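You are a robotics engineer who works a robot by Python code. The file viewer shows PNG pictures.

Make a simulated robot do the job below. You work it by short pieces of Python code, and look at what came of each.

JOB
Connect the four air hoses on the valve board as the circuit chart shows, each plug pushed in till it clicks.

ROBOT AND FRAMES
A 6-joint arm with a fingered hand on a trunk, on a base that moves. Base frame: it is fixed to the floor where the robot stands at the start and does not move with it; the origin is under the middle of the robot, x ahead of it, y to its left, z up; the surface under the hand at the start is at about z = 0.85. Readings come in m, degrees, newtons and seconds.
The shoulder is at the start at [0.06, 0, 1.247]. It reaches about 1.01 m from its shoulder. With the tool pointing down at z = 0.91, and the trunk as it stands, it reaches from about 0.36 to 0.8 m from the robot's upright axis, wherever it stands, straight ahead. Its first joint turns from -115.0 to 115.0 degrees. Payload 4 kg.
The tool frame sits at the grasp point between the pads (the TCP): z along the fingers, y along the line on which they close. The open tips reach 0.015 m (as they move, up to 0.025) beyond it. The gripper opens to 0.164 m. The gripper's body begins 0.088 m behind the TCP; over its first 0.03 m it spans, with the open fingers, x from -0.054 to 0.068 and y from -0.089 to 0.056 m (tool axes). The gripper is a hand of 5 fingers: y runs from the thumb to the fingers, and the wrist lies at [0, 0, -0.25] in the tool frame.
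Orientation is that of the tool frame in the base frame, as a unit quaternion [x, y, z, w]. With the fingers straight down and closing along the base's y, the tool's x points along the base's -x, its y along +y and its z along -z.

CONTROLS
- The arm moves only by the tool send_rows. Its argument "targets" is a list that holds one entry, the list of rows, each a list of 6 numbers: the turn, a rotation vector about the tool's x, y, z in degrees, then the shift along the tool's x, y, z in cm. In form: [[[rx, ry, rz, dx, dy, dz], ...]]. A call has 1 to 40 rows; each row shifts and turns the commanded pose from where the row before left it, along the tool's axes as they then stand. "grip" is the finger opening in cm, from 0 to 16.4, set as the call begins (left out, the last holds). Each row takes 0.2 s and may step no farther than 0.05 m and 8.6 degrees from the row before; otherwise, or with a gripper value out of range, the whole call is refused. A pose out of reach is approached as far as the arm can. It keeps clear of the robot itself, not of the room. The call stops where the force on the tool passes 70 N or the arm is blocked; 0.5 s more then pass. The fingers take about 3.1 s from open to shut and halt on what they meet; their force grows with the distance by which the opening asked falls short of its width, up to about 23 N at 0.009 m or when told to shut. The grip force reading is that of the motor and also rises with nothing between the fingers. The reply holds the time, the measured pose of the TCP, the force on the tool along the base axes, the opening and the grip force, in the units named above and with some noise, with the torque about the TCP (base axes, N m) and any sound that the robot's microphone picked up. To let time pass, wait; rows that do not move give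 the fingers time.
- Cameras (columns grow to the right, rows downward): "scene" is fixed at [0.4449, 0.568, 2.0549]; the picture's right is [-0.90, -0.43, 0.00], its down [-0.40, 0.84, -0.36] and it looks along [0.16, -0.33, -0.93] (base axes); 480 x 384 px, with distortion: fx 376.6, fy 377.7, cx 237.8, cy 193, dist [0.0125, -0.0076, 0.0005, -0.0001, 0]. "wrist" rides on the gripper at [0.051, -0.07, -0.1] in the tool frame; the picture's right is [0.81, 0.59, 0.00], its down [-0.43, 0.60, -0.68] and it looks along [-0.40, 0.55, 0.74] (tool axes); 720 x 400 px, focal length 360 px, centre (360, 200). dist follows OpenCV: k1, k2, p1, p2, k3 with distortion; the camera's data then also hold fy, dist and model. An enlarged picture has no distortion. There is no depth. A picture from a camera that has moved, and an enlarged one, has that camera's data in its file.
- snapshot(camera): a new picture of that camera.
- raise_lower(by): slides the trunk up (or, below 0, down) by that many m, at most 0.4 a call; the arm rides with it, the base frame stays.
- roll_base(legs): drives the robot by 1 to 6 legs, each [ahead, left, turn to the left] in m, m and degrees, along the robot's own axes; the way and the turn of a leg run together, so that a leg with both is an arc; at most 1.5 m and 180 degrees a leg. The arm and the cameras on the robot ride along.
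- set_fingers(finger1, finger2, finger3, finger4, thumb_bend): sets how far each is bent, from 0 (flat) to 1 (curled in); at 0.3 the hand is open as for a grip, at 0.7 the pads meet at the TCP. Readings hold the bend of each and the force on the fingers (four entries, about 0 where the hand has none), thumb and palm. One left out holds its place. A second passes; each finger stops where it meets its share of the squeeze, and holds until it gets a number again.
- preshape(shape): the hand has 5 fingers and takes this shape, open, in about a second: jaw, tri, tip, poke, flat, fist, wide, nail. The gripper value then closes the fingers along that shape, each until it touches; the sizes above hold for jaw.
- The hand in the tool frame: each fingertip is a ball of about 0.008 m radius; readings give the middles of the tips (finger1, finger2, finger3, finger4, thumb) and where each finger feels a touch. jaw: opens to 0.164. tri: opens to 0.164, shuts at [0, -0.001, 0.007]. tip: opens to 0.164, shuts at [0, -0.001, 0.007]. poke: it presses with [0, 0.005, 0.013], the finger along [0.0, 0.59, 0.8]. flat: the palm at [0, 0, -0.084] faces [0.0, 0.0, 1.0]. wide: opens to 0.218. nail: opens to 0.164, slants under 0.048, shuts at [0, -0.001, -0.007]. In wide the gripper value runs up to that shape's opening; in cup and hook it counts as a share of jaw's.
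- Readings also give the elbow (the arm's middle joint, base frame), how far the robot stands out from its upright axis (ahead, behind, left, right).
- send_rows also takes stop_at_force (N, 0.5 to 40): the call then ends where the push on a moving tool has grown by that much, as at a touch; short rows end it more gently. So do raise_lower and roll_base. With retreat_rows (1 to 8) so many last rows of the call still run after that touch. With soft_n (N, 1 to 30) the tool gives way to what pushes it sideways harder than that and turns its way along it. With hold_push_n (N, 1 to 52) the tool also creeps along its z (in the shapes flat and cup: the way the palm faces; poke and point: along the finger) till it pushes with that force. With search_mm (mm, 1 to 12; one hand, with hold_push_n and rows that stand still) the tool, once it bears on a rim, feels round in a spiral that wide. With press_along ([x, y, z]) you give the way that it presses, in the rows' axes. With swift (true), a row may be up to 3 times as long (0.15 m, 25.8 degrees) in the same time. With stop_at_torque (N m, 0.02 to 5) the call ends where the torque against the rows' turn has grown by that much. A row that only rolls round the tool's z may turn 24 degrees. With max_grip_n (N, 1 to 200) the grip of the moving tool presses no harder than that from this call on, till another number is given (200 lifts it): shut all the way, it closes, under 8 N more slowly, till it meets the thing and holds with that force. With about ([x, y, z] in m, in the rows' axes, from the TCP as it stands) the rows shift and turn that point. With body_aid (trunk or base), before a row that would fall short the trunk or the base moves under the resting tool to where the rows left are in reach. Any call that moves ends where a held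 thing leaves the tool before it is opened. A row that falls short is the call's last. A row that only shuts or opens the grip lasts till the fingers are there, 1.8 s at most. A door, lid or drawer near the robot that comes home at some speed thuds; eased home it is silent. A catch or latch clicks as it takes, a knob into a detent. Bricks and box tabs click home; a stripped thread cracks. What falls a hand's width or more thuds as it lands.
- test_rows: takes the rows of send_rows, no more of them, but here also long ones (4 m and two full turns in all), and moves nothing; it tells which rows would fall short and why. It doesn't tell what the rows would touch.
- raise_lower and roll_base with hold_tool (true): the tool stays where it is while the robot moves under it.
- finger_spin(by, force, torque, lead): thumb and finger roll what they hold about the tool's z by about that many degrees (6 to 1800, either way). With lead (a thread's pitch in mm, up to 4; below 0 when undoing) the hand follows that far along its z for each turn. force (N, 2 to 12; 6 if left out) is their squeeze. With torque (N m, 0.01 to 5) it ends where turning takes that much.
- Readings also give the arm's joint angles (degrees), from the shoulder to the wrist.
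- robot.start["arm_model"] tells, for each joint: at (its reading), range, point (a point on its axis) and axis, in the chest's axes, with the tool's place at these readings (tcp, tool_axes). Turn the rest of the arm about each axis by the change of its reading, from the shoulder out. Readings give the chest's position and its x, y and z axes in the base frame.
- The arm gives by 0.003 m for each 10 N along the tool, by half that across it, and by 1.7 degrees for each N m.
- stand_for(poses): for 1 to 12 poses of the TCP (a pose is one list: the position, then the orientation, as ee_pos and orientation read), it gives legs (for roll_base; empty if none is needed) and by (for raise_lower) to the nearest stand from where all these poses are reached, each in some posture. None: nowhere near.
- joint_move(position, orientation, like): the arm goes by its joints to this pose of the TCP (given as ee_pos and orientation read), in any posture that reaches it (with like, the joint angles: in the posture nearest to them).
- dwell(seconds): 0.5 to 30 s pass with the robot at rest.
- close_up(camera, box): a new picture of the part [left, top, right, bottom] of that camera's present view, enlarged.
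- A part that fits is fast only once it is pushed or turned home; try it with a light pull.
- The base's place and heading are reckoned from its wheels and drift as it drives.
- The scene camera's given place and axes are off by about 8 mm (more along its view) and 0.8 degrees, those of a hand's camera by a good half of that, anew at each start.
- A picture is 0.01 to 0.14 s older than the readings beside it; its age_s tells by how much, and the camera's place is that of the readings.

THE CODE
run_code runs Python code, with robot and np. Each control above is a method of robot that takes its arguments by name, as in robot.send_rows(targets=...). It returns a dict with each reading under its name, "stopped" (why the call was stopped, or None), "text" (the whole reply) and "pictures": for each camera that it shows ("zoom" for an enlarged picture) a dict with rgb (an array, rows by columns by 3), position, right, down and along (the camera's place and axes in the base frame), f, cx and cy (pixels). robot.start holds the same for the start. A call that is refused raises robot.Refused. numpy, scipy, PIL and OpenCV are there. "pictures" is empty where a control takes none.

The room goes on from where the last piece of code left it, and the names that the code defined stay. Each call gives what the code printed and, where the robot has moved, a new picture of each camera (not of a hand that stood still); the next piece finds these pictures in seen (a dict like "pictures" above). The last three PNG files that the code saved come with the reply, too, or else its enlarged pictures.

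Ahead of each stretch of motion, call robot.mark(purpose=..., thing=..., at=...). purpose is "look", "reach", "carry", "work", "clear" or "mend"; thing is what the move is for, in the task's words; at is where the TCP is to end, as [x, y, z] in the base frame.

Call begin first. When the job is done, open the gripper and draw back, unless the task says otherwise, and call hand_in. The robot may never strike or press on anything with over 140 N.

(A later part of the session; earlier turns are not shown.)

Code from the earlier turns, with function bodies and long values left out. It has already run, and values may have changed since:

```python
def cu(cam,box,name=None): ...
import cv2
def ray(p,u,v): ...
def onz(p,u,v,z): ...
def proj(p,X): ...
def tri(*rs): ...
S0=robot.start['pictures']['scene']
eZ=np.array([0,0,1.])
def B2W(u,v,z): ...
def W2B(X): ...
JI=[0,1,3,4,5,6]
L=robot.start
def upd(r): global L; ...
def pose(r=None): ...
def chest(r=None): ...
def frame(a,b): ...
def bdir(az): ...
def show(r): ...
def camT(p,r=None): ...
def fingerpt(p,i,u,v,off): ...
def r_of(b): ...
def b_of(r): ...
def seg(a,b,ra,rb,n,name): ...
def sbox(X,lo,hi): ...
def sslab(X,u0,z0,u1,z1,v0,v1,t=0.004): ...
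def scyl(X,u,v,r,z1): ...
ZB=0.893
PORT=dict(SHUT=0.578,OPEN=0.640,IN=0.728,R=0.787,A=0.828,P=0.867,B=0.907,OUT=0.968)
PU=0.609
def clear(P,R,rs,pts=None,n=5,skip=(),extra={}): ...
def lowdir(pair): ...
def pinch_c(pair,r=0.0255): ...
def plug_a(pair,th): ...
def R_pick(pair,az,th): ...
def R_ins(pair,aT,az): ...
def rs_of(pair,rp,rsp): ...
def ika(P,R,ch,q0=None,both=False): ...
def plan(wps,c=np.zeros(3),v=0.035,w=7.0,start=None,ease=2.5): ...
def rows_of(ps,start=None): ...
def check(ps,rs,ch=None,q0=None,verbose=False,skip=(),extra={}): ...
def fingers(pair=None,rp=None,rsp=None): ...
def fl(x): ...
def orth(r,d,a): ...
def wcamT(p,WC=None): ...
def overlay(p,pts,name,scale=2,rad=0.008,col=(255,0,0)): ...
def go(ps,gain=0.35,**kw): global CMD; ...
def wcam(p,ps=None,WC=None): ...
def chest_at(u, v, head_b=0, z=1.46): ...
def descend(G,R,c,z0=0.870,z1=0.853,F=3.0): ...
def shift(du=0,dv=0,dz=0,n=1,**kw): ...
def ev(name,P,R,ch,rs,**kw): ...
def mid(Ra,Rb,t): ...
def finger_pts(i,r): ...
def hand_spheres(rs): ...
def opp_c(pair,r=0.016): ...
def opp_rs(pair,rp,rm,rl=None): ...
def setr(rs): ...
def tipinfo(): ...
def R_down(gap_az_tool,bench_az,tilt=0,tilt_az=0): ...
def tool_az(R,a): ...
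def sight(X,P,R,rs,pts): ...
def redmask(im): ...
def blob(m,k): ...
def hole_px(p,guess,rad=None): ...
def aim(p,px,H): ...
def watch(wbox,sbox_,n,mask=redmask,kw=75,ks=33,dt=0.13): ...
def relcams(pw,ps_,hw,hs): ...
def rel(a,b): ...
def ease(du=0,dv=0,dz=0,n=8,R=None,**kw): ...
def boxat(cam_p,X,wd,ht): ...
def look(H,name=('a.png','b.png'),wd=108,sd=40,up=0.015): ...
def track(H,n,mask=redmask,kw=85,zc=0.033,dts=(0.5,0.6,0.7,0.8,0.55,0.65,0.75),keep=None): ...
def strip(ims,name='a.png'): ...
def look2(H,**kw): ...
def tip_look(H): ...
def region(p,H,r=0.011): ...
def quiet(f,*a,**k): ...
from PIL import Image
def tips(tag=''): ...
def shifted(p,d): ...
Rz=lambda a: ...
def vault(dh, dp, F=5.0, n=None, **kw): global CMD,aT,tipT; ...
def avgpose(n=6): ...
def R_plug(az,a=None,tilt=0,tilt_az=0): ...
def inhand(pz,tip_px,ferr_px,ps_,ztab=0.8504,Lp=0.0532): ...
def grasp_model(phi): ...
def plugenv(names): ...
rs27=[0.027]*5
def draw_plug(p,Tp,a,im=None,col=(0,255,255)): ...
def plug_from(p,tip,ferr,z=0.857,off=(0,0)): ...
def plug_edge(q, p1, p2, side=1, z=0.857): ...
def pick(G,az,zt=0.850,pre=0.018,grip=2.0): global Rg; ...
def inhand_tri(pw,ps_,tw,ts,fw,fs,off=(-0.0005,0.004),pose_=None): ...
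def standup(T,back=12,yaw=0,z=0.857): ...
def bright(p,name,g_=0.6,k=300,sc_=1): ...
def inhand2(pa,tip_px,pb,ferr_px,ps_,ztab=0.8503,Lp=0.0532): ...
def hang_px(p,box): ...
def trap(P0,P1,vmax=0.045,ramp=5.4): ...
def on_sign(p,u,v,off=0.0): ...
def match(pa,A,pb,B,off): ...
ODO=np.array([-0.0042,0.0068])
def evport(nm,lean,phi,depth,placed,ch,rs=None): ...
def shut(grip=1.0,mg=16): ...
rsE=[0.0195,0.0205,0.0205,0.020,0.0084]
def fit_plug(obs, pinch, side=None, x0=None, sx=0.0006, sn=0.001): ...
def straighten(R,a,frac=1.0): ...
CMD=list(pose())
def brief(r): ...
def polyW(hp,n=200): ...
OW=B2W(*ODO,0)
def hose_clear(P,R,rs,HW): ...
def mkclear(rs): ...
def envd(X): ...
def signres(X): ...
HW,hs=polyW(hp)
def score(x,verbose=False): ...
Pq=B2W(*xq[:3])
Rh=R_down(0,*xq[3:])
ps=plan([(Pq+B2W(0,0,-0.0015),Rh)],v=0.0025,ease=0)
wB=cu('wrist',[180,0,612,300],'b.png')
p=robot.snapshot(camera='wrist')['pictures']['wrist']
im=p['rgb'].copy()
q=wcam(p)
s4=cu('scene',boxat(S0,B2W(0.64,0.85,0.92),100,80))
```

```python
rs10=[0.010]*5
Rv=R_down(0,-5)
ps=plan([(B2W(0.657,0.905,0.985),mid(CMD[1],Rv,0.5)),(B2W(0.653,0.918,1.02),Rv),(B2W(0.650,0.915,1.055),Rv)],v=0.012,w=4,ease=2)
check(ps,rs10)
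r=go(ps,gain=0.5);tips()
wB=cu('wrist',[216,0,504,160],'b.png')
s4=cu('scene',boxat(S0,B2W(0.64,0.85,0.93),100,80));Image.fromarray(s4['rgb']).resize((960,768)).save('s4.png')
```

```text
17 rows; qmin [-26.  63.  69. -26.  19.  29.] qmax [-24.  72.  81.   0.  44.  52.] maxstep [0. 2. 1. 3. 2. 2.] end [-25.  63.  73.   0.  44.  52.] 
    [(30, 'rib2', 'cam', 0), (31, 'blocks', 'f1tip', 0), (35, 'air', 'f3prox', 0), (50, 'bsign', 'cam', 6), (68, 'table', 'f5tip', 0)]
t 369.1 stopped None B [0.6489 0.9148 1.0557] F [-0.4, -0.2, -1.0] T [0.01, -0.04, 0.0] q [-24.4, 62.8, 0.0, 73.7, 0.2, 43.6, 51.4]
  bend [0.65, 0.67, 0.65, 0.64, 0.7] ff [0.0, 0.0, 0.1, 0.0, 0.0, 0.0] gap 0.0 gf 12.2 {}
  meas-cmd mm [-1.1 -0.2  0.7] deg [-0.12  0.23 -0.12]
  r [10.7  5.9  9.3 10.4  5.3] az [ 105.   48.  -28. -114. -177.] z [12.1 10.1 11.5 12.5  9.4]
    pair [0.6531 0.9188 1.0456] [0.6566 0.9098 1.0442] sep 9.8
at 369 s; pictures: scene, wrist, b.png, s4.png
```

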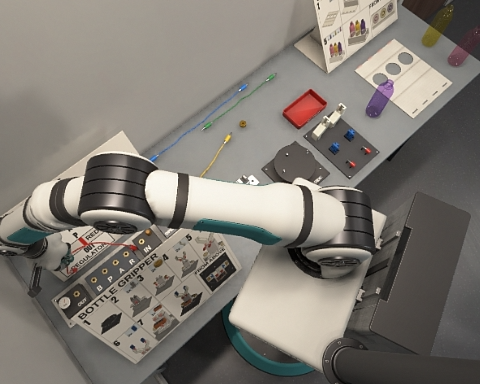

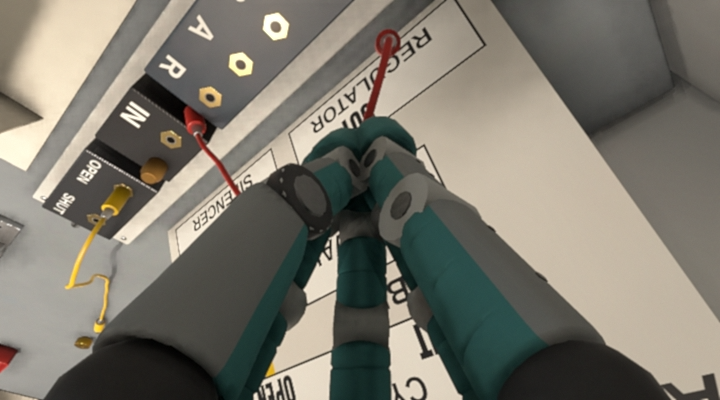

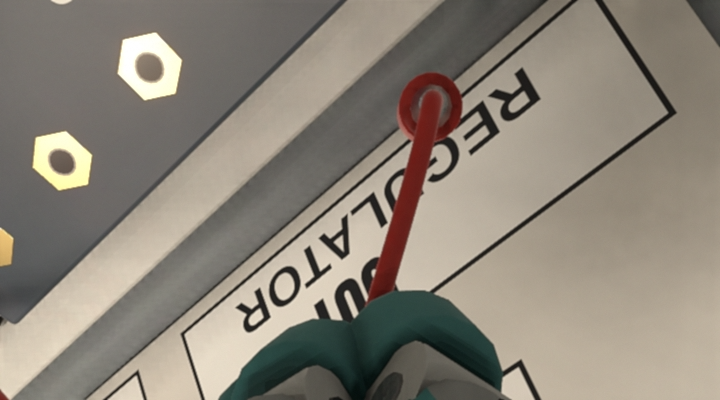

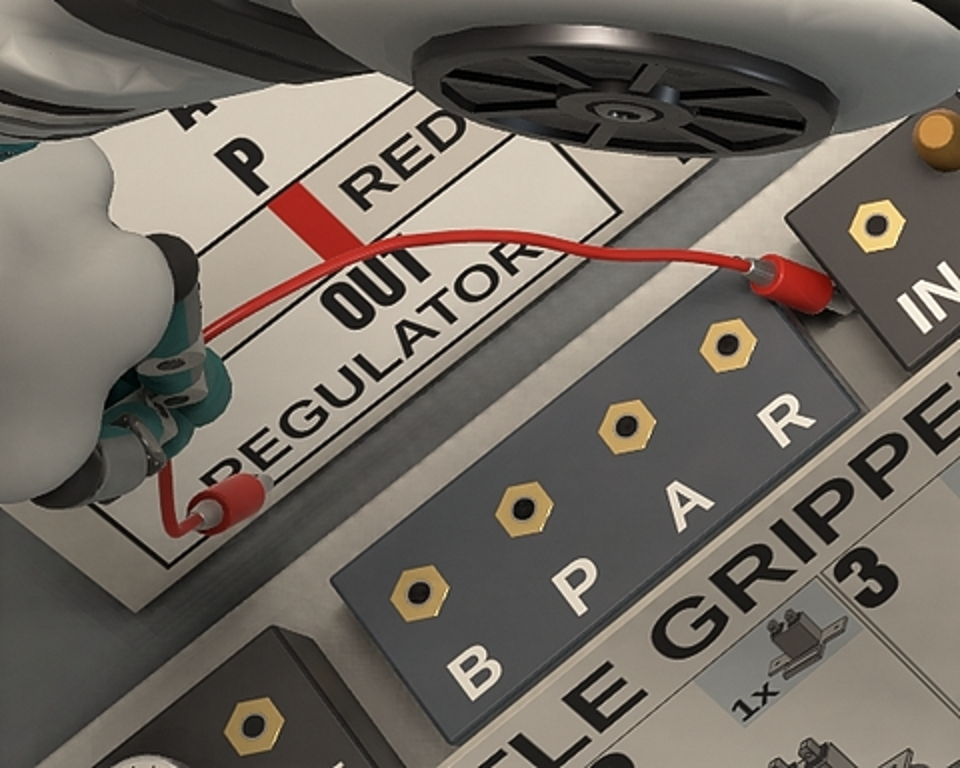

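```python
q=wcam(wB);s_=shifted(s4,ODO)
for nm,a,b in [('ferr',(431,96),(197/2,521/2)),('tip',(430,108),(269/2,481/2))]:
    X,e=tri(ray(q,*a),ray(s_,*b));print(nm,W2B(X),e)
Bs=np.array([(165,460),(167,500),(170,525),(180,530),(197,521)])/2
match(q,[(380,295),(395,240),(410,190),(422,140),(428,110)],s4,Bs,ODO)
wf=wcam(seen['wrist'])
for nm,a,b in [('ferr b',(198,138),(750/2,266/2)),('body front b',(191,113),(828/2,296/2))]:
    X,e=tri(ray(wf,*a),ray(s_,*b));print(nm,W2B(X),e)
```

```text
ferr [0.644  0.9388 0.9615] [0.0006, 0.0006]
tip [0.6635 0.9273 0.9044] [0.0006, 0.0006]
(380, 295) [ 82. 230.] [0.6423 0.9231 1.0226] 0.0022
(395, 240) [ 83. 233.] [0.6445 0.9267 1.0084] 0.0
(410, 190) [ 83. 245.] [0.6426 0.9322 0.999 ] 0.0
(422, 140) [ 84. 257.] [0.6399 0.9376 0.9899] 0.0
(428, 110) [ 87. 264.] [0.6391 0.9403 0.9814] 0.0
ferr b [0.617  0.7723 0.915 ] [0.0017, 0.0017]
body front b [0.6044 0.7612 0.8802] [0.0014, 0.0014]
at 369 s; pictures: none, as the robot has not moved
```

```python
R1=CMD[1];R2=R_down(0,150)
ps=plan([(B2W(0.635,0.86,1.125),R1),(B2W(0.615,0.815,1.17),R1)],v=0.016,ease=1.5)[:-1]
ps+=plan([(B2W(0.608,0.812,1.215),R_down(0,15)),(B2W(0.598,0.84,1.222),R_down(0,80)),(B2W(0.585,0.881,1.222),R2)],v=0.010,w=8,start=ps[-1],ease=2.5)
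check(ps,rs10)
robot.mark(purpose='mend',thing='red hose: lay one plug on the valve block where it can be pinched',at=fl(B2W(0.585,0.70,1.0)))
r=go(ps,gain=0.5)
wB=cu('wrist',[216,0,504,160],'b.png')
s4=cu('scene',boxat(S0,B2W(0.60,0.88,1.03),120,96));Image.fromarray(s4['rgb']).resize((960,768)).save('s4.png')
```

```text
35 rows; qmin [ -27.   32.   74.    0.   42. -101.] qmax [-20.  63. 102.   0.  49.  51.] maxstep [0. 3. 3. 0. 1. 8.] end [ -27.   36.   95.    0.   49. -101.] 
    [(89, 'bsign', 'cam', 0), (98, 'rib2', 'f5prox', 7), (99, 'air', 'f2prox', 0), (101, 'lwall', 'cam', 0), (154, 'blocks', 'f5tip', 0)]
t 376.4 stopped None B [0.5865 0.8814 1.2207] F [-1.0, 0.2, 0.4] T [0.0, 0.03, 0.02] q [-26.8, 36.3, 0.0, 94.7, 0.0, 48.8, -101.3]
  bend [0.65, 0.68, 0.65, 0.64, 0.7] ff [0.1, 0.1, 0.0, 0.1, 0.0, 0.0] gap 0.0 gf 11.8 {}
  meas-cmd mm [ 1.5  0.4 -1.3] deg [-0.01 -0.16  0.07]
at 377 s; pictures: scene, wrist, b.png, s4.png
```

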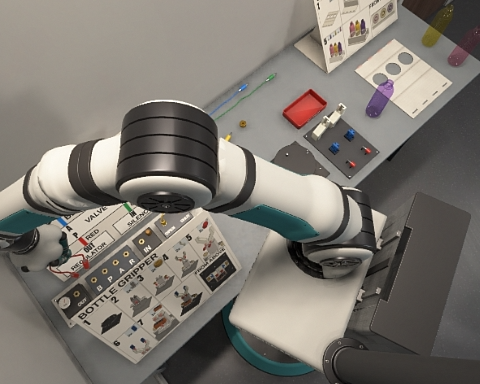

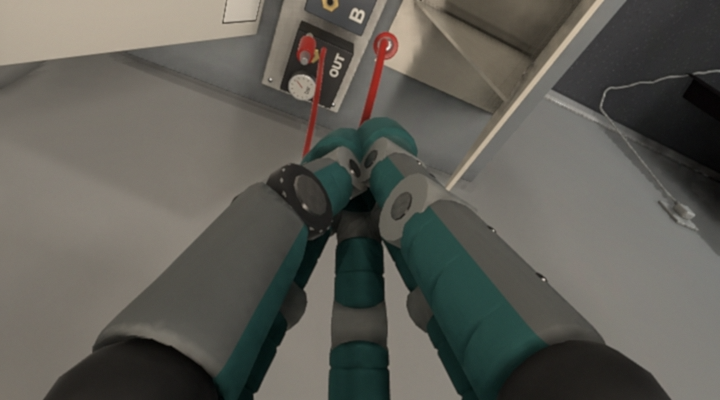

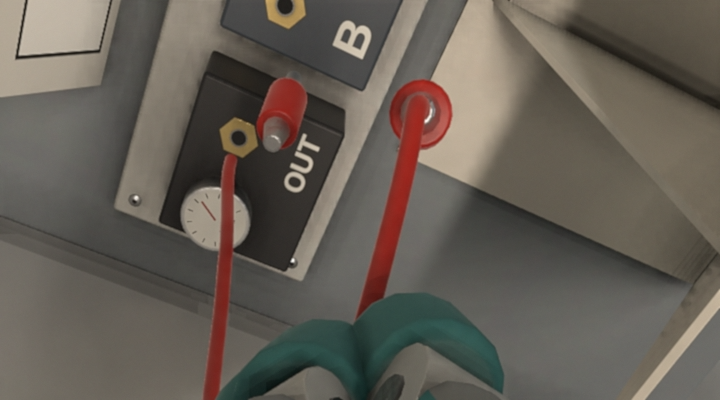

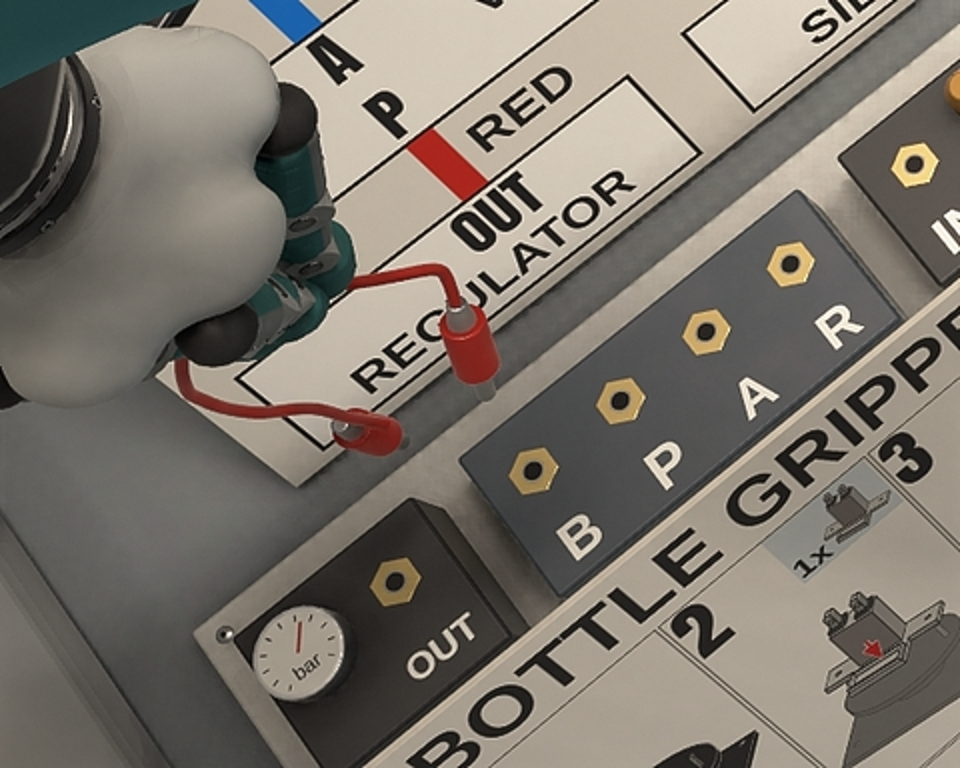

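```python
q=wcam(wB);s_=shifted(s4,ODO)
for nm,a,b in [('ferr b',(272,143),(340/2,428/2)),('tip b',(291,76),(409/2,442/2)),('ferr a',(421,104),(458/2,307/2)),('tip a',(422,116),(488/2,400/2))]:
    X,e=tri(ray(q,*a),ray(s_,*b));print(nm,W2B(X),e)
obs=[]
for i in range(7):
    r=upd(robot.dwell(seconds=0.5+0.13*(i%3)));p=robot.close_up(camera='wrist',box=[216,0,504,160])['pictures']['zoom']
    m=redmask(p['rgb']).astype(np.uint8);m[:,385:]=0;m=cv2.morphologyEx(m,cv2.MORPH_OPEN,np.ones((19,19),np.uint8));ys,xs=np.nonzero(m)
    X=W2B(onz(wcam(p),xs.mean(),ys.mean(),0.958)) if len(xs) else None;obs.append((r['t'],X));print(r['t'],X)
Image.fromarray(p['rgb']).save('b.png')
```

```text
ferr b [0.6042 0.9194 1.0435] [0.0068, 0.0068]
tip b [0.6028 0.9131 1.0002] [0.0074, 0.0074]
ferr a [0.5814 0.8605 1.1234] [0.0003, 0.0003]
tip a [0.5701 0.8779 1.0745] [0.0008, 0.0008]
380.9 [0.602  0.9427 0.958 ]
381.7 [0.5993 0.9426 0.958 ]
382.6 [0.5994 0.941  0.958 ]
383.3 [0.6045 0.9333 0.958 ]
384.0 [0.6063 0.9275 0.958 ]
385.0 [0.6067 0.93   0.958 ]
385.6 [0.6009 0.925  0.958 ]
at 386 s; pictures: scene, wrist, b.png
```

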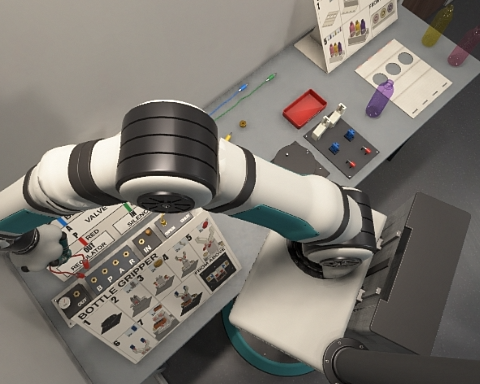

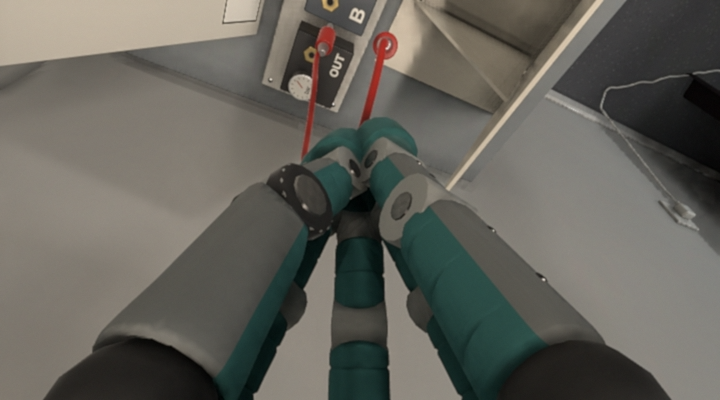

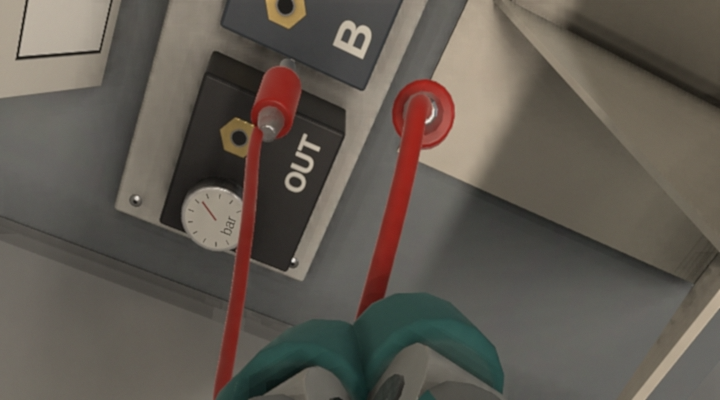

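```python
R2=CMD[1]
ps=plan([(B2W(0.572,0.873,1.195),R2),(B2W(0.571,0.871,1.168),R2),(B2W(0.578,0.82,1.128),R2),(B2W(0.59,0.76,1.083),R2),(B2W(0.598,0.715,1.04),R2)],v=0.012,ease=3)
check(ps,rs10)
r=go(ps,gain=0.5)
wB=cu('wrist',[180,0,540,200],'b.png')
s4=cu('scene',boxat(S0,B2W(0.60,0.80,0.92),120,96));Image.fromarray(s4['rgb']).resize((960,768)).save('s4.png')
```

```text
25 rows; qmin [ -27.   36.   95.   -0.   21. -116.] qmax [ -12.   48.  111.    0.   49. -101.] maxstep [1. 1. 1. 0. 1. 1.] end [ -12.   48.  111.    0.   21. -116.] 
    [(40, 'bsign', 'f2prox', 16), (64, 'rib2', 'f2mid', 8), (73, 'rib1', 'palm', 24), (117, 'cone', 'f5tip', 24), (131, 'air', 'f5prox', 24)]
t 394.5 stopped None B [0.5982 0.7133 1.0412] F [0.1, 0.0, -0.1] T [0.0, 0.02, -0.01] q [-12.2, 47.4, 0.0, 111.6, 0.1, 20.8, -115.9]
  bend [0.65, 0.68, 0.65, 0.64, 0.7] ff [0.0, 0.1, 0.0, 0.0, 0.0, 0.0] gap 0.0 gf 11.6 {}
  meas-cmd mm [ 0.2 -1.7  1.2] deg [ 0.17  0.07 -0.07]
at 395 s; pictures: scene, wrist, b.png, s4.png
```

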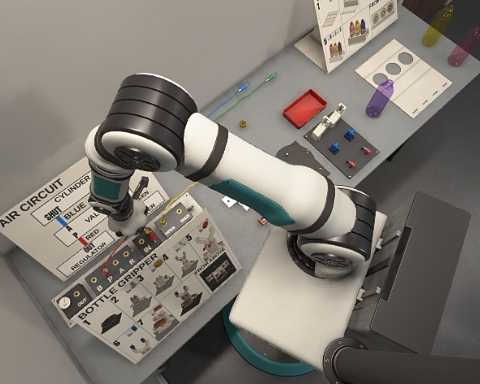

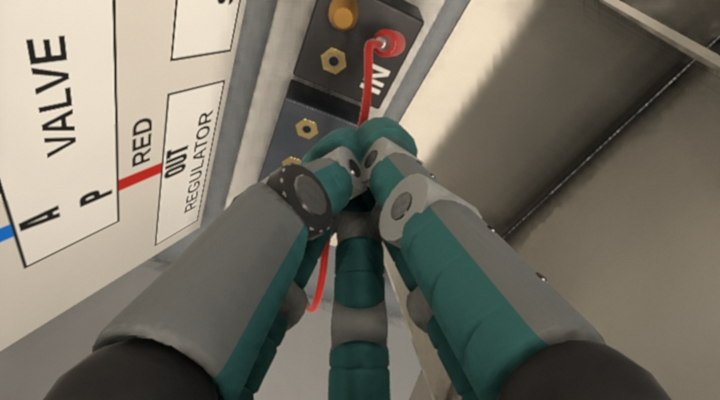

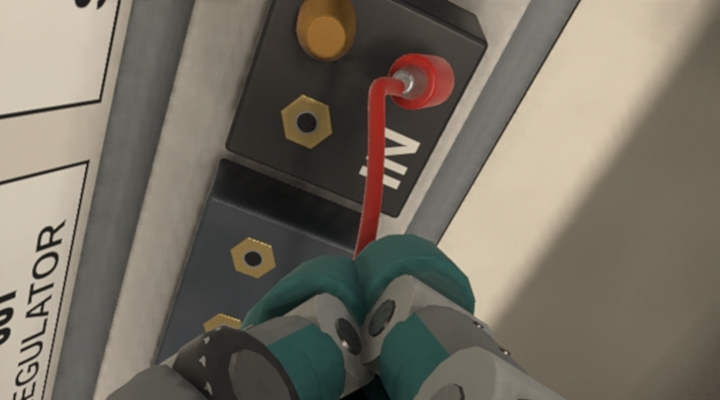

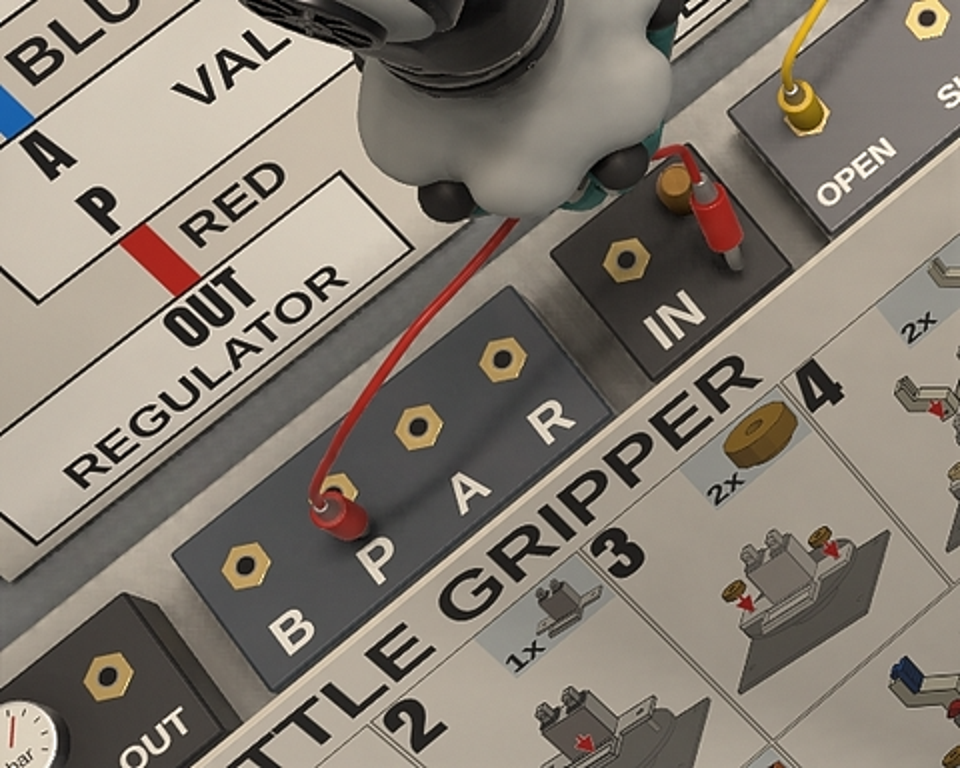

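```python
ps=plan([(B2W(0.585,0.675,1.025),R2),(B2W(0.578,0.648,0.995),R2)],v=0.010,ease=2)
check(ps,rs10)
r=go(ps,gain=0.5)
wB=cu('wrist',[180,0,540,200],'b.png')
s4=cu('scene',boxat(S0,B2W(0.60,0.77,0.92),120,96));Image.fromarray(s4['rgb']).resize((960,768)).save('s4.png')
```

```text
10 rows; qmin [ -12.   47.  112.   -0.   11. -122.] qmax [  -6.   52.  117.    0.   21. -116.] maxstep [1. 1. 1. 0. 1. 1.] end [  -6.   52.  117.   -0.   11. -122.] 
    [(28, 'rib1', 'f2prox', 9), (29, 'bsign', 'palm', 7), (83, 'cone', 'f4tip', 9), (86, 'blocks', 'f2tip', 9), (122, 'rib2', 'f3prox', 0)]
t 396.9 stopped None B [0.5784 0.6484 0.9955] F [0.5, -0.5, -0.4] T [0.01, 0.05, 0.0] q [-6.4, 51.6, 0.0, 117.2, 0.2, 11.0, -121.8]
  bend [0.65, 0.68, 0.65, 0.64, 0.7] ff [0.0, 0.0, 0.1, 0.1, 0.0, 0.0] gap 0.0 gf 11.6 {}
  meas-cmd mm [0.4 0.4 0.5] deg [ 0.16 -0.09 -0.07]
at 397 s; pictures: scene, wrist, b.png, s4.png
```

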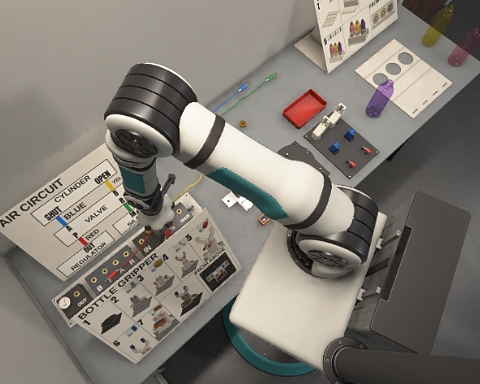

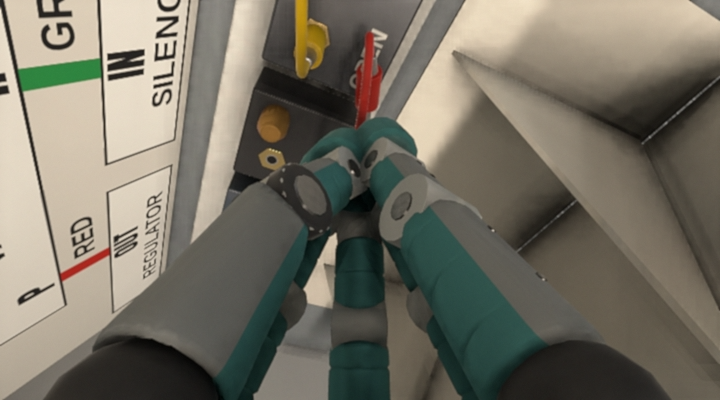

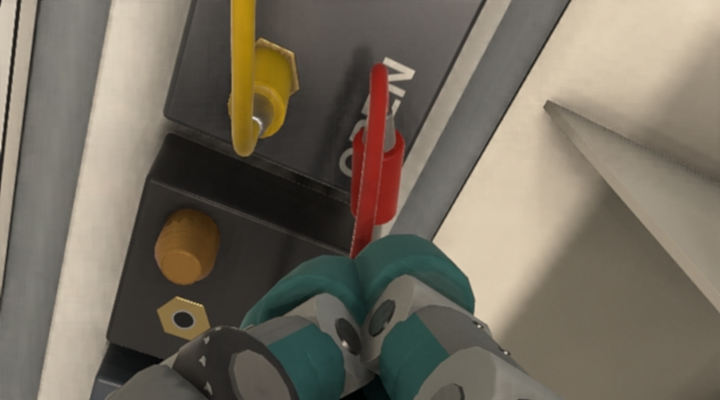

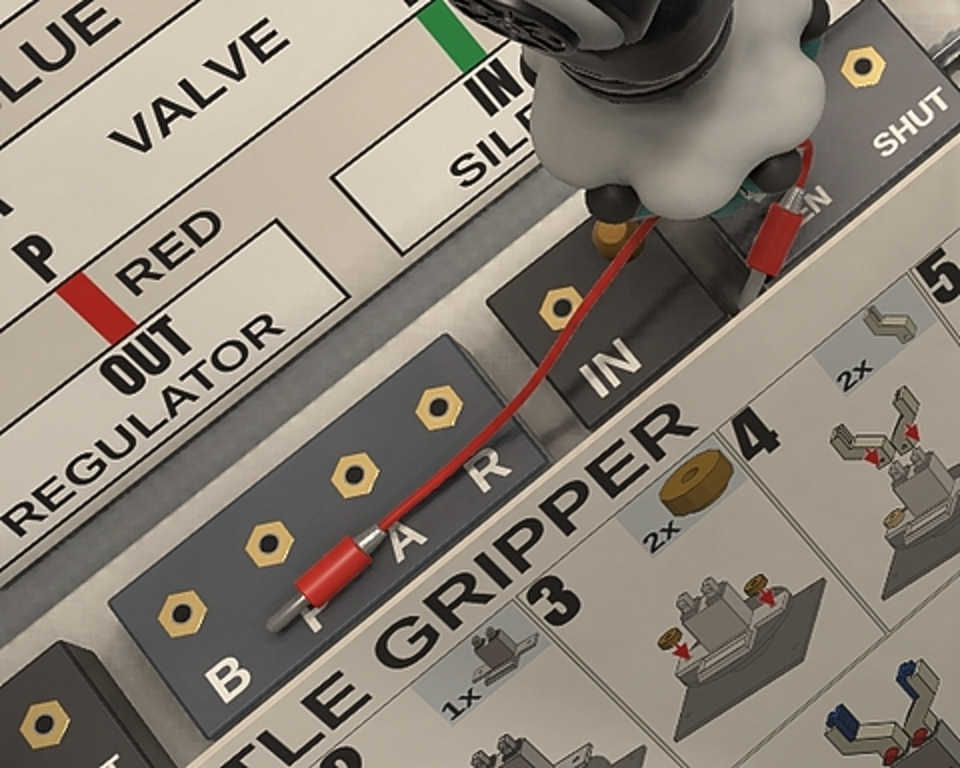

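```python
Tp,a_,az=plug_from(s4,(270/2,629/2),(383/2,529/2),z=0.901,off=ODO)
G=W2B(Tp-a_*0.039);Rg=R_pick('23',az,45);rs25=[0.0245]*5
c25=np.array([0.0003,0.0245*0.80,0.0066])
def checkO(ps,rs,ch=None,**kw):
    # obstacles are in the scene frame, commands in the odometry frame
    ch=ch or chest();return check([(p-OW,r) for p,r in ps],rs,ch=(ch[0]-OW,ch[1]),**kw)
def Rv_(paz,tilt=0,taz=-90): return R_down(0,paz,tilt,taz)
P0=CMD[0]
ps0=[(P0-eZ*0.008,R2),(P0-eZ*0.015,R2),(P0-eZ*0.018,R2),(P0-eZ*0.018,R2)]
wps=[(B2W(0.585,0.665,1.03),Rv_(135)),(B2W(0.61,0.73,1.06),Rv_(70)),(B2W(0.61,0.80,1.04),Rv_(0,8)),(B2W(0.595,0.835,0.99),Rv_(-60,25)),(B2W(G[0],G[1],0.945),Rg),(B2W(G[0],G[1],0.920),Rg)]
ps=plan(wps,c25,v=0.03,w=8.3,start=ps0[-1],ease=2)
PL=['OPEN'];q_=checkO(ps0+ps,rs25,extra=plugenv(PL))
tipE=np.array([0,-0.008,0.0365]);aE=np.array([0,-0.707,0.707])
for lean in (-60,-70,-80,-90,-100):
    R=R_plug(lean+180,aE,4,lean+180);P=B2W(PU,PORT['OUT'],ZB-0.008)-R@tipE;s=ika(P,R,chest(),both=True)
    print(lean,[np.round(x[JI]) for x in s[0]],clear(P,R,rsE,s[1],n=4,skip=('table',)))
```

```text
len 53.5 az 92.6 tip [0.5775 0.8905 0.901 ]
37 rows; qmin [ -17.   44.   99.   -0.   10. -122.] qmax [ -5.  73. 117. 112.  42.  24.] maxstep [ 1.  4.  2. 11.  5.  9.] end [-10.  73.  99. 112.  42.  10.] 
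    [(18, 'blocks', 'f2tip', 36), (20, 'rib1', 'f2prox', 2), (25, 'rib2', 'f4mid', 35), (29, 'plugOPEN', 'f5tip', 2), (36, 'bsign', 'palm', 0)]
-60 [array([ -14.,   87.,   59.,   62.,   48., -133.]), array([ -14.,   87.,   59., -118.,  -48.,   47.])] [(5, 'blocks', 'f5tip'), (13, 'gauge', 'f3tip'), (25, 'air', 'f4prox'), (76, 'rib2', 'f1prox')]
-70 [array([ -15.,   84.,   69.,   74.,   41., -137.]), array([ -15.,   84.,   69., -106.,  -41.,   43.])] [(5, 'blocks', 'f5tip'), (15, 'gauge', 'f3tip'), (29, 'air', 'f4prox'), (63, 'rib2', 'f1prox')]
-80 [array([ -16.,   81.,   76.,   89.,   35., -144.]), array([-16.,  81.,  76., -91., -35.,  36.])] [(5, 'blocks', 'f5tip'), (16, 'gauge', 'f3tip'), (36, 'air', 'f4prox'), (52, 'rib2', 'f1prox')]
-90 [array([ -18.,   79.,   82.,  107.,   32., -152.]), array([-18.,  79.,  82., -73., -32.,  28.])] [(5, 'blocks', 'f5tip'), (18, 'gauge', 'f2tip'), (42, 'rib2', 'f1prox'), (43, 'air', 'f4prox')]
-100 [array([ -21.,   77.,   87.,  127.,   30., -161.]), array([-21.,  77.,  87., -53., -30.,  19.])] [(5, 'blocks', 'f5tip'), (16, 'gauge', 'f2tip'), (25, 'rib2', 'cam'), (27, 'bsign', 'wrist')]
at 397 s; pictures: none, as the robot has not moved
```

```python
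robot.mark(purpose='clear',thing='red hose',at=fl(ps0[-1][0]))
r=quiet(go,ps0[:2],gain=0);r=quiet(go,ps0[2:]+[ps0[-1]],gain=0,grip=3.3,max_grip_n=200);print(r['stopped'],r.get('heard'))
if r['stopped']: CMD=list(pose())
s4=cu('scene',boxat(S0,B2W(0.60,0.77,0.92),120,96));Image.fromarray(s4['rgb']).resize((960,768)).save('s4.png')
```

```text
None None
at 399 s; pictures: scene, wrist, s4.png
```

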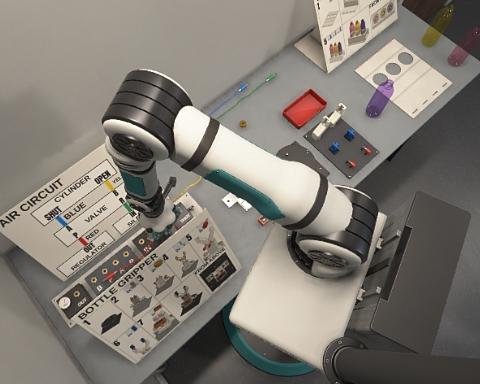

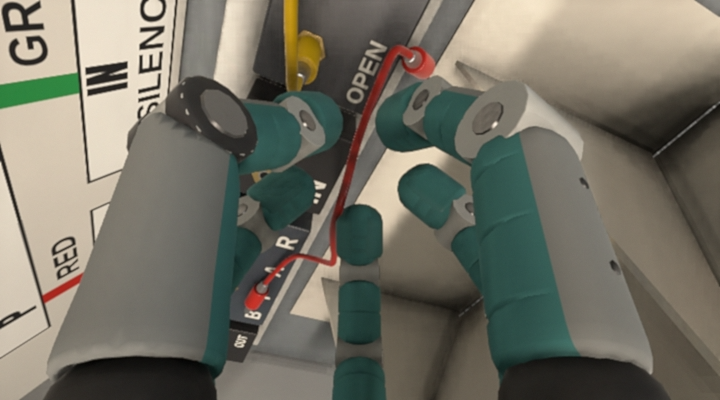

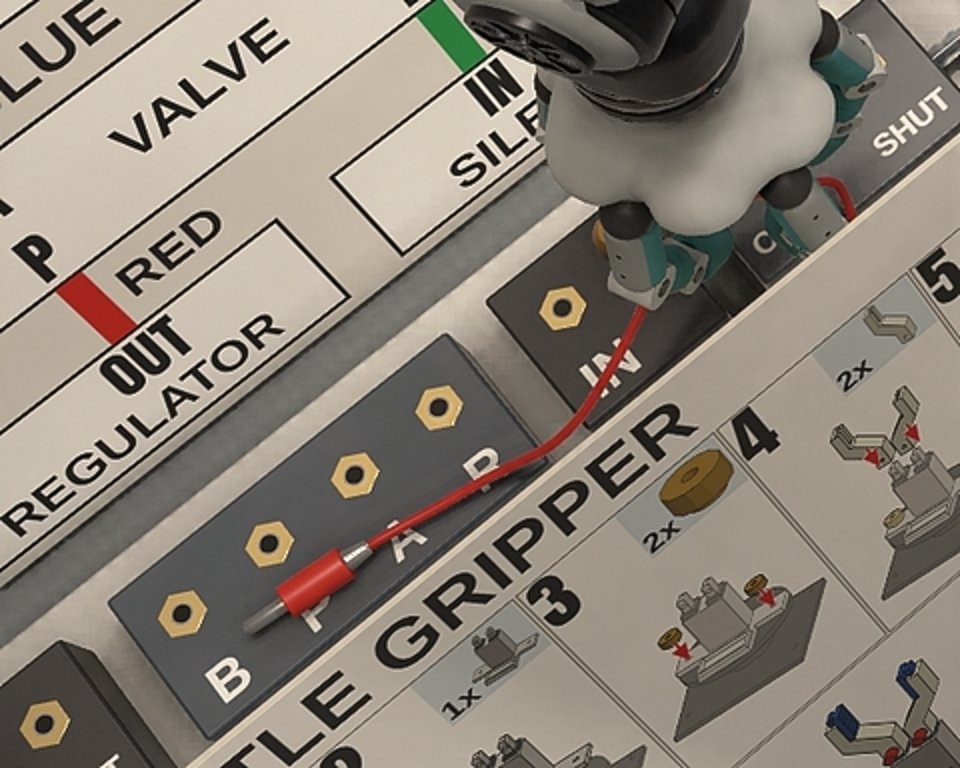

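```python
Tp,a_,az=plug_from(s4,(246/2,631/2),(370/2,547/2),z=0.900,off=ODO)
G=W2B(Tp-a_*0.039);Rg=R_pick('23',az,45)
wps=[(B2W(0.585,0.665,1.03),Rv_(135)),(B2W(0.61,0.73,1.06),Rv_(70)),(B2W(0.61,0.80,1.04),Rv_(0,8)),(B2W(0.597,0.84,0.99),Rv_(-62,25)),(B2W(G[0],G[1],0.945),Rg),(B2W(G[0],G[1],0.920),Rg)]
ps=plan(wps,c25,v=0.03,w=8.3,ease=2);checkO(ps,rs25,extra=plugenv(PL))
robot.mark(purpose='reach',thing='red hose plug',at=fl(B2W(G[0],G[1],0.902)-Rg@c25))
r=go(ps,gain=0.7);tips()
wc=cu('wrist',[300,90,516,270]);q=wcam(wc)
Image.fromarray(draw_plug(q,Tp,a_)).save('wc.png')
```

```text
len 53.2 az 84.3 tip [0.5833 0.8979 0.9   ]
34 rows; qmin [ -18.   44.  102.   -0.   10. -121.] qmax [ -5.  73. 117. 125.  41.  25.] maxstep [ 1.  4.  2. 11.  5.  9.] end [-13.  73. 102. 125.  41.   7.] 
    [(16, 'bsign', 'wrist', 33), (18, 'blocks', 'f2tip', 33), (18, 'rib2', 'f4prox', 33), (25, 'rib1', 'f2prox', 0), (40, 'plugOPEN', 'f5tip', 0)]
t 406.2 stopped None B [0.5787 0.8699 0.9373] F [0.0, -0.4, 0.5] T [-0.02, -0.01, -0.05] q [-12.9, 72.4, 0.0, 101.9, 125.5, 41.2, 6.5]
  bend [0.62, 0.62, 0.62, 0.62, 0.62] ff [0.0, 0.0, 0.1, 0.1, 0.0, 0.1] gap 0.0333 gf 0.0 {}
  meas-cmd mm [-1.4  1.6 -1.2] deg [-0.44  0.08  0.41]
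  r [23.9 24.8 25.2 24.6 23.8] az [ 109.   34.  -36. -107.  179.] z [5.7 5.3 6.3 5.6 6.6]
    pair [0.5915 0.8577 0.9191] [0.5628 0.8612 0.9186] sep 28.9
at 406 s; pictures: scene, wrist, wc.png
```

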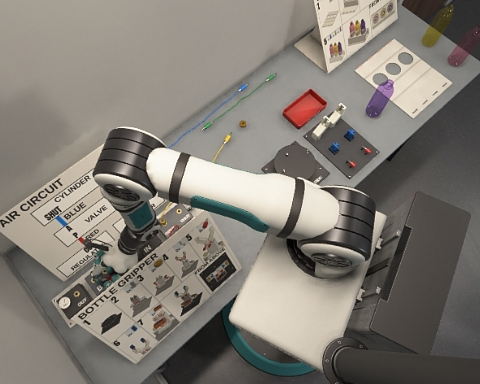

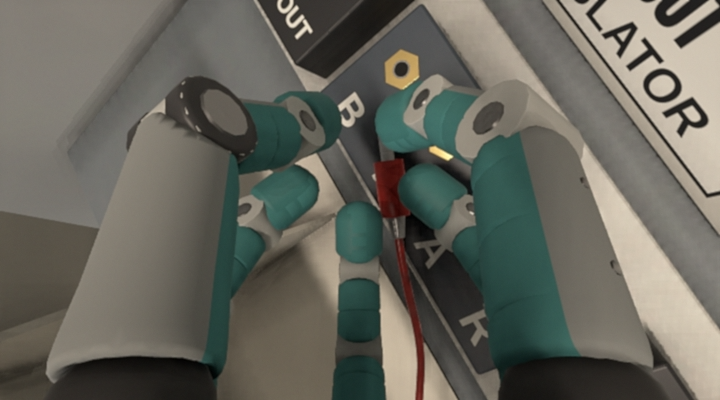

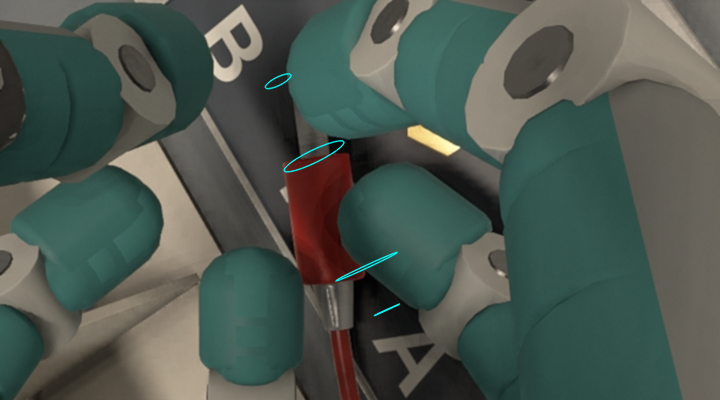

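```python
wc2=cu('wrist',[300,90,516,270],'wc.png')
Tp2,a2,az2=plug_edge(wcam(wc2),(285,160),(302,283),z=0.900)
print('ferrule end',W2B(onz(wcam(wc2),341,329,0.900)),'rear',W2B(Tp2-a2*0.0435))
print('B',W2B(onz(wcam(seen['wrist']),401,69,ZB)),'block edge',W2B(onz(wcam(wc2),206,115,ZB)),W2B(onz(wcam(wc2),290,250,ZB)))
print(np.abs(wc2['rgb'].astype(int)-wc['rgb']).mean())
s4=cu('scene',boxat(S0,B2W(0.60,0.77,0.92),120,96));Image.fromarray(s4['rgb']).resize((960,768)).save('s4.png')
```

```text
edge: az 66.0 tip [0.5899 0.8965 0.9   ]
ferrule end [0.5673 0.8462 0.9   ] rear [0.5722 0.8568 0.9   ]
B [0.6081 0.9139 0.893 ] block edge [0.5625 0.9042 0.893 ] [0.5637 0.8671 0.893 ]
2.9239270833333335
at 406 s; pictures: wc.png, s4.png
```

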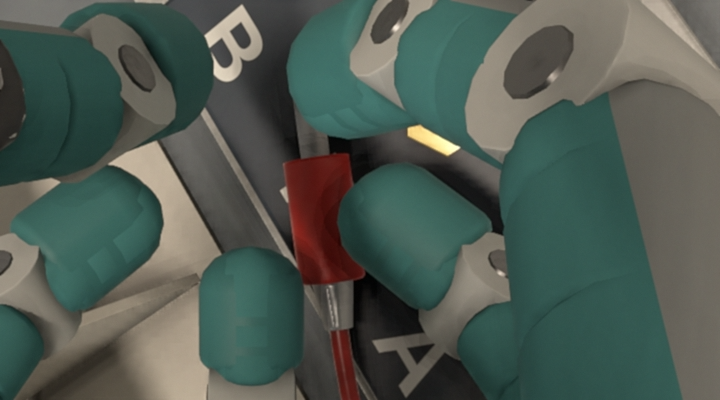

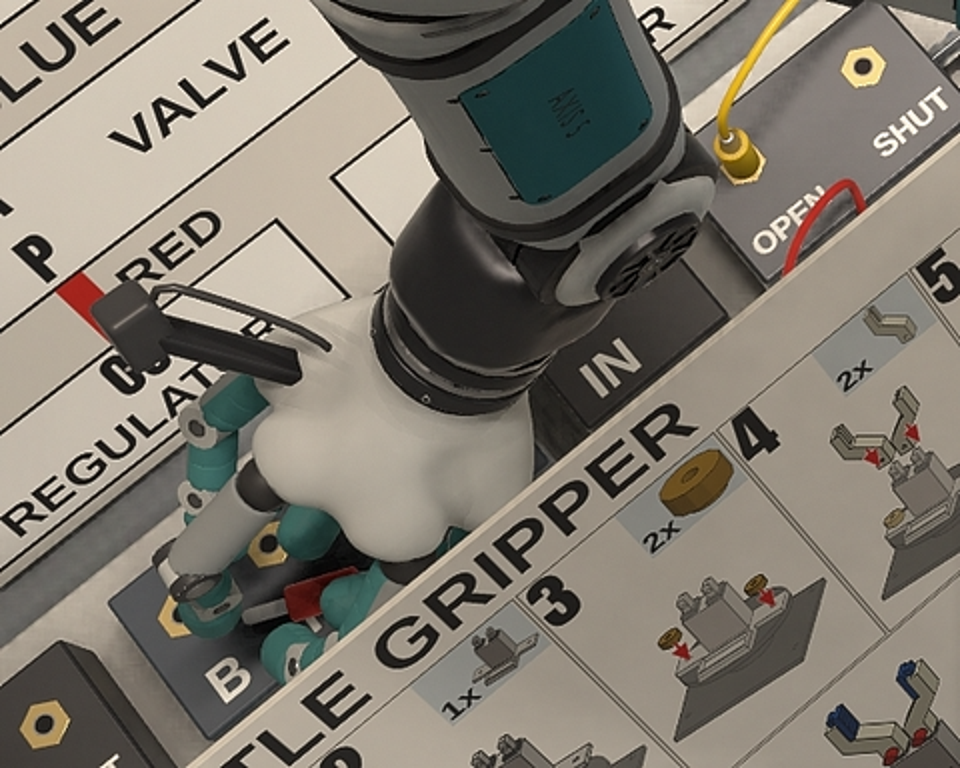

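```python
Gw=Tp2-a2*0.038;G=W2B(Gw);Rg=R_pick('23',80,45)
t=np.array(L['fingertips']);c=np.array([0,0.0212,0.0064])
ps=plan([(B2W(G[0],G[1],0.914),Rg)],c,v=0.003,w=1.5,ease=0);checkO(ps+[(B2W(G[0],G[1],0.902)-Rg@c,Rg)],rs27,extra=plugenv(PL))
ps+=plan([(B2W(G[0],G[1],0.896),Rg)],c,v=0.002,ease=0,start=ps[-1])
r=go(ps,grip=3.7,stop_at_force=2.5,gain=0);tips()
wc=cu('wrist',[300,90,516,270],'wc.png')
```

```text
5 rows; qmin [-14.  72. 101. 126.  41.   4.] qmax [-13.  75. 103. 134.  42.   6.] maxstep [0. 2. 2. 2. 0. 1.] end [-14.  75. 101. 134.  42.   4.] 
    [(-1, 'blocks', 'f2tip', 4), (-1, 'bsign', 'wrist', 3), (10, 'rib2', 'f4prox', 4), (13, 'rib1', 'wrist', 4), (42, 'table', 'f2tip', 4)]
t 409.4 stopped stopped in row 14: the force on the tool changed by as much as was asked; the commanded pose now lies on the row's line, as far along as the tool got B [0.5767 0.8709 0.9187] F [-0.5, 0.7, 1.9] T [0.0, 0.01, -0.04] q [-14.3, 75.2, 0.0, 101.1, 133.7, 42.5, 3.8]
  bend [0.61, 0.62, 0.61, 0.61, 0.61] ff [0.1, 1.4, 0.2, 0.1, 0.0, 0.0] gap 0.0372 gf 0.1 {'touch': [None, [0.0145, 0.028, 0.0106], None, None, None]}
  meas-cmd mm [ 0.5 -1.2 -0.1] deg [-0.01  0.06 -0.31]
  r [25.5 24.5 26.4 27.5 26.7] az [ 109.   37.  -37. -108. -180.] z [6.  5.9 6.1 5.6 7.3]
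    pair [0.5896 0.8588 0.9007] [0.5593 0.8633 0.8995] sep 30.7
    touch 1 [-0.9 -2.6 -9.3] tool [-0.4  8.5  4.7]
at 409 s; pictures: scene, wrist, wc.png
```

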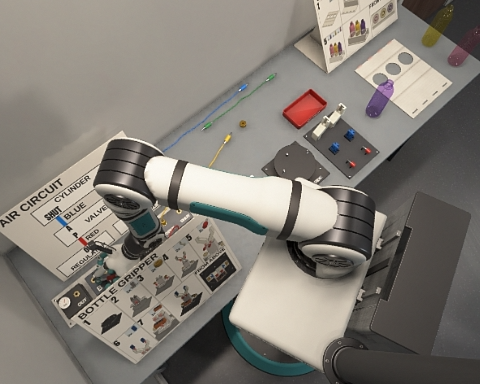

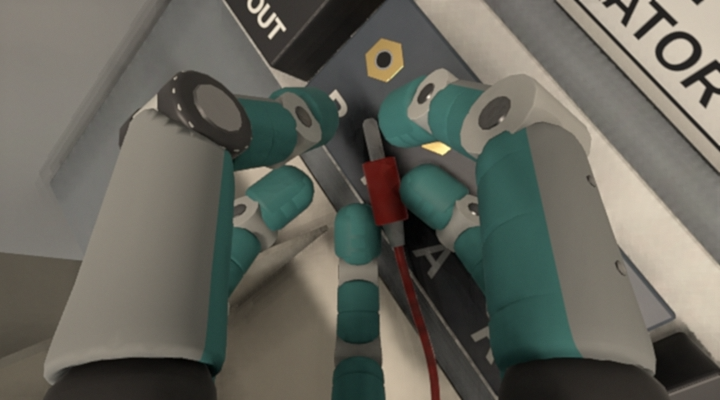

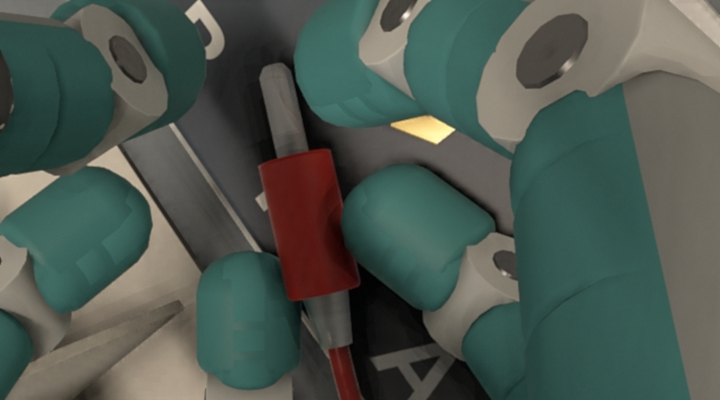

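```python
def pinch(down=0.002,rp=0.018):
    r=go([(CMD[0]-eZ*down*0.5,CMD[1]),(CMD[0]-eZ*down,CMD[1])],gain=0,grip=2.8);tips()
    r=setr([None,rp,rp,None,0.007]);tips()
    r=upd(robot.dwell(seconds=1.5));show(r);tips()
pinch(0.0025)
w3=cu('wrist',[290,90,470,250],'w3.png')
sc=cu('scene',boxat(S0,B2W(G[0],G[1]+0.005,0.905),40,32),'sc.png')
```

```text
t 410.4 stopped None B [0.5759 0.8722 0.9166] F [0.2, -0.6, 0.7] T [-0.03, 0.03, -0.01] q [-14.3, 75.6, 0.0, 100.7, 133.8, 42.5, 3.8]
  bend [0.71, 0.68, 0.68, 0.71, 0.64] ff [0.0, 5.6, 5.2, 0.1, 0.1, 0.0] gap 0.0308 gf 9.7 {'touch': [None, [0.0077, 0.0095, 0.0037], [-0.0078, 0.0128, 0.0022], None, None]}
  meas-cmd mm [-0.4  0.1  0.3] deg [-0.01  0.06 -0.31]
  r [11.3 16.6 17.  12.5 14.1] az [ 109.   54.  -49. -110.  179.] z [0.1 3.3 2.3 0.5 2.3]
    pair [0.5883 0.8653 0.9074] [0.562  0.8683 0.9071] sep 26.5
    touch 1 [-5.6  1.5 -0.1] tool [-5.8 -0.2  0.4]
    touch 2 [ 4.8 -2.2 -1.1] tool [ 5.1  1.7 -0.1]
t 411.7 stopped None B [0.5763 0.8718 0.9167] F [-0.2, -0.1, 0.8] T [0.01, -0.04, -0.01] q [-14.2, 75.7, 0.0, 100.7, 133.7, 42.6, 3.8]
  bend [0.71, 0.66, 0.64, 0.71, 0.7] ff [0.0, 2.2, 2.2, 0.0, 0.1, 0.1] gap 0.0 gf 1.9 {'touch': [None, [0.0056, 0.0138, 0.0075], [-0.0083, 0.0159, 0.0066], None, None]}
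  r [12.5 18.1 21.2 12.2  9. ] az [ 103.   44.  -43. -101.  177.] z [1.5 5.3 6.8 1.2 7.8]
  r [12.5 18.1 21.2 12.2  9. ] az [ 103.   44.  -43. -101.  177.] z [1.5 5.3 6.8 1.2 7.8]
    pair [0.5877 0.8642 0.9037] [0.561  0.8683 0.9009] sep 27.2
    touch 1 [-6.7  2.2 -2.1] tool [-7.   0.8  2.2]
    touch 2 [ 5.9 -1.5 -0.1] tool [ 6.1  0.4 -0.2]
t 413.2 stopped None B [0.5764 0.8719 0.9168] F [0.7, -0.2, 2.4] T [-0.04, -0.02, 0.0] q [-14.3, 75.6, 0.0, 100.7, 133.7, 42.5, 3.7]
  bend [0.71, 0.63, 0.67, 0.71, 0.7] ff [0.1, 4.3, 2.7, 0.1, 0.0, 0.1] gap 0.0 gf 3.8 {'touch': [None, [0.0103, 0.0186, 0.0083], [-0.0038, 0.0146, 0.0048], None, None]}
  r [12.5 22.6 16.6 11.7  9. ] az [ 103.   42.  -37. -105.  177.] z [1.5 5.3 4.7 1.3 7.8]
    pair [0.59   0.8613 0.9012] [0.5656 0.8677 0.9041] sep 25.4
    touch 1 [-4.8  1.7 -3.5] tool [-5.   1.9  3. ]
    touch 2 [ 5.9 -1.9 -1. ] tool [6.1 1.3 0.1]
at 413 s; pictures: scene, wrist, w3.png, sc.png
```

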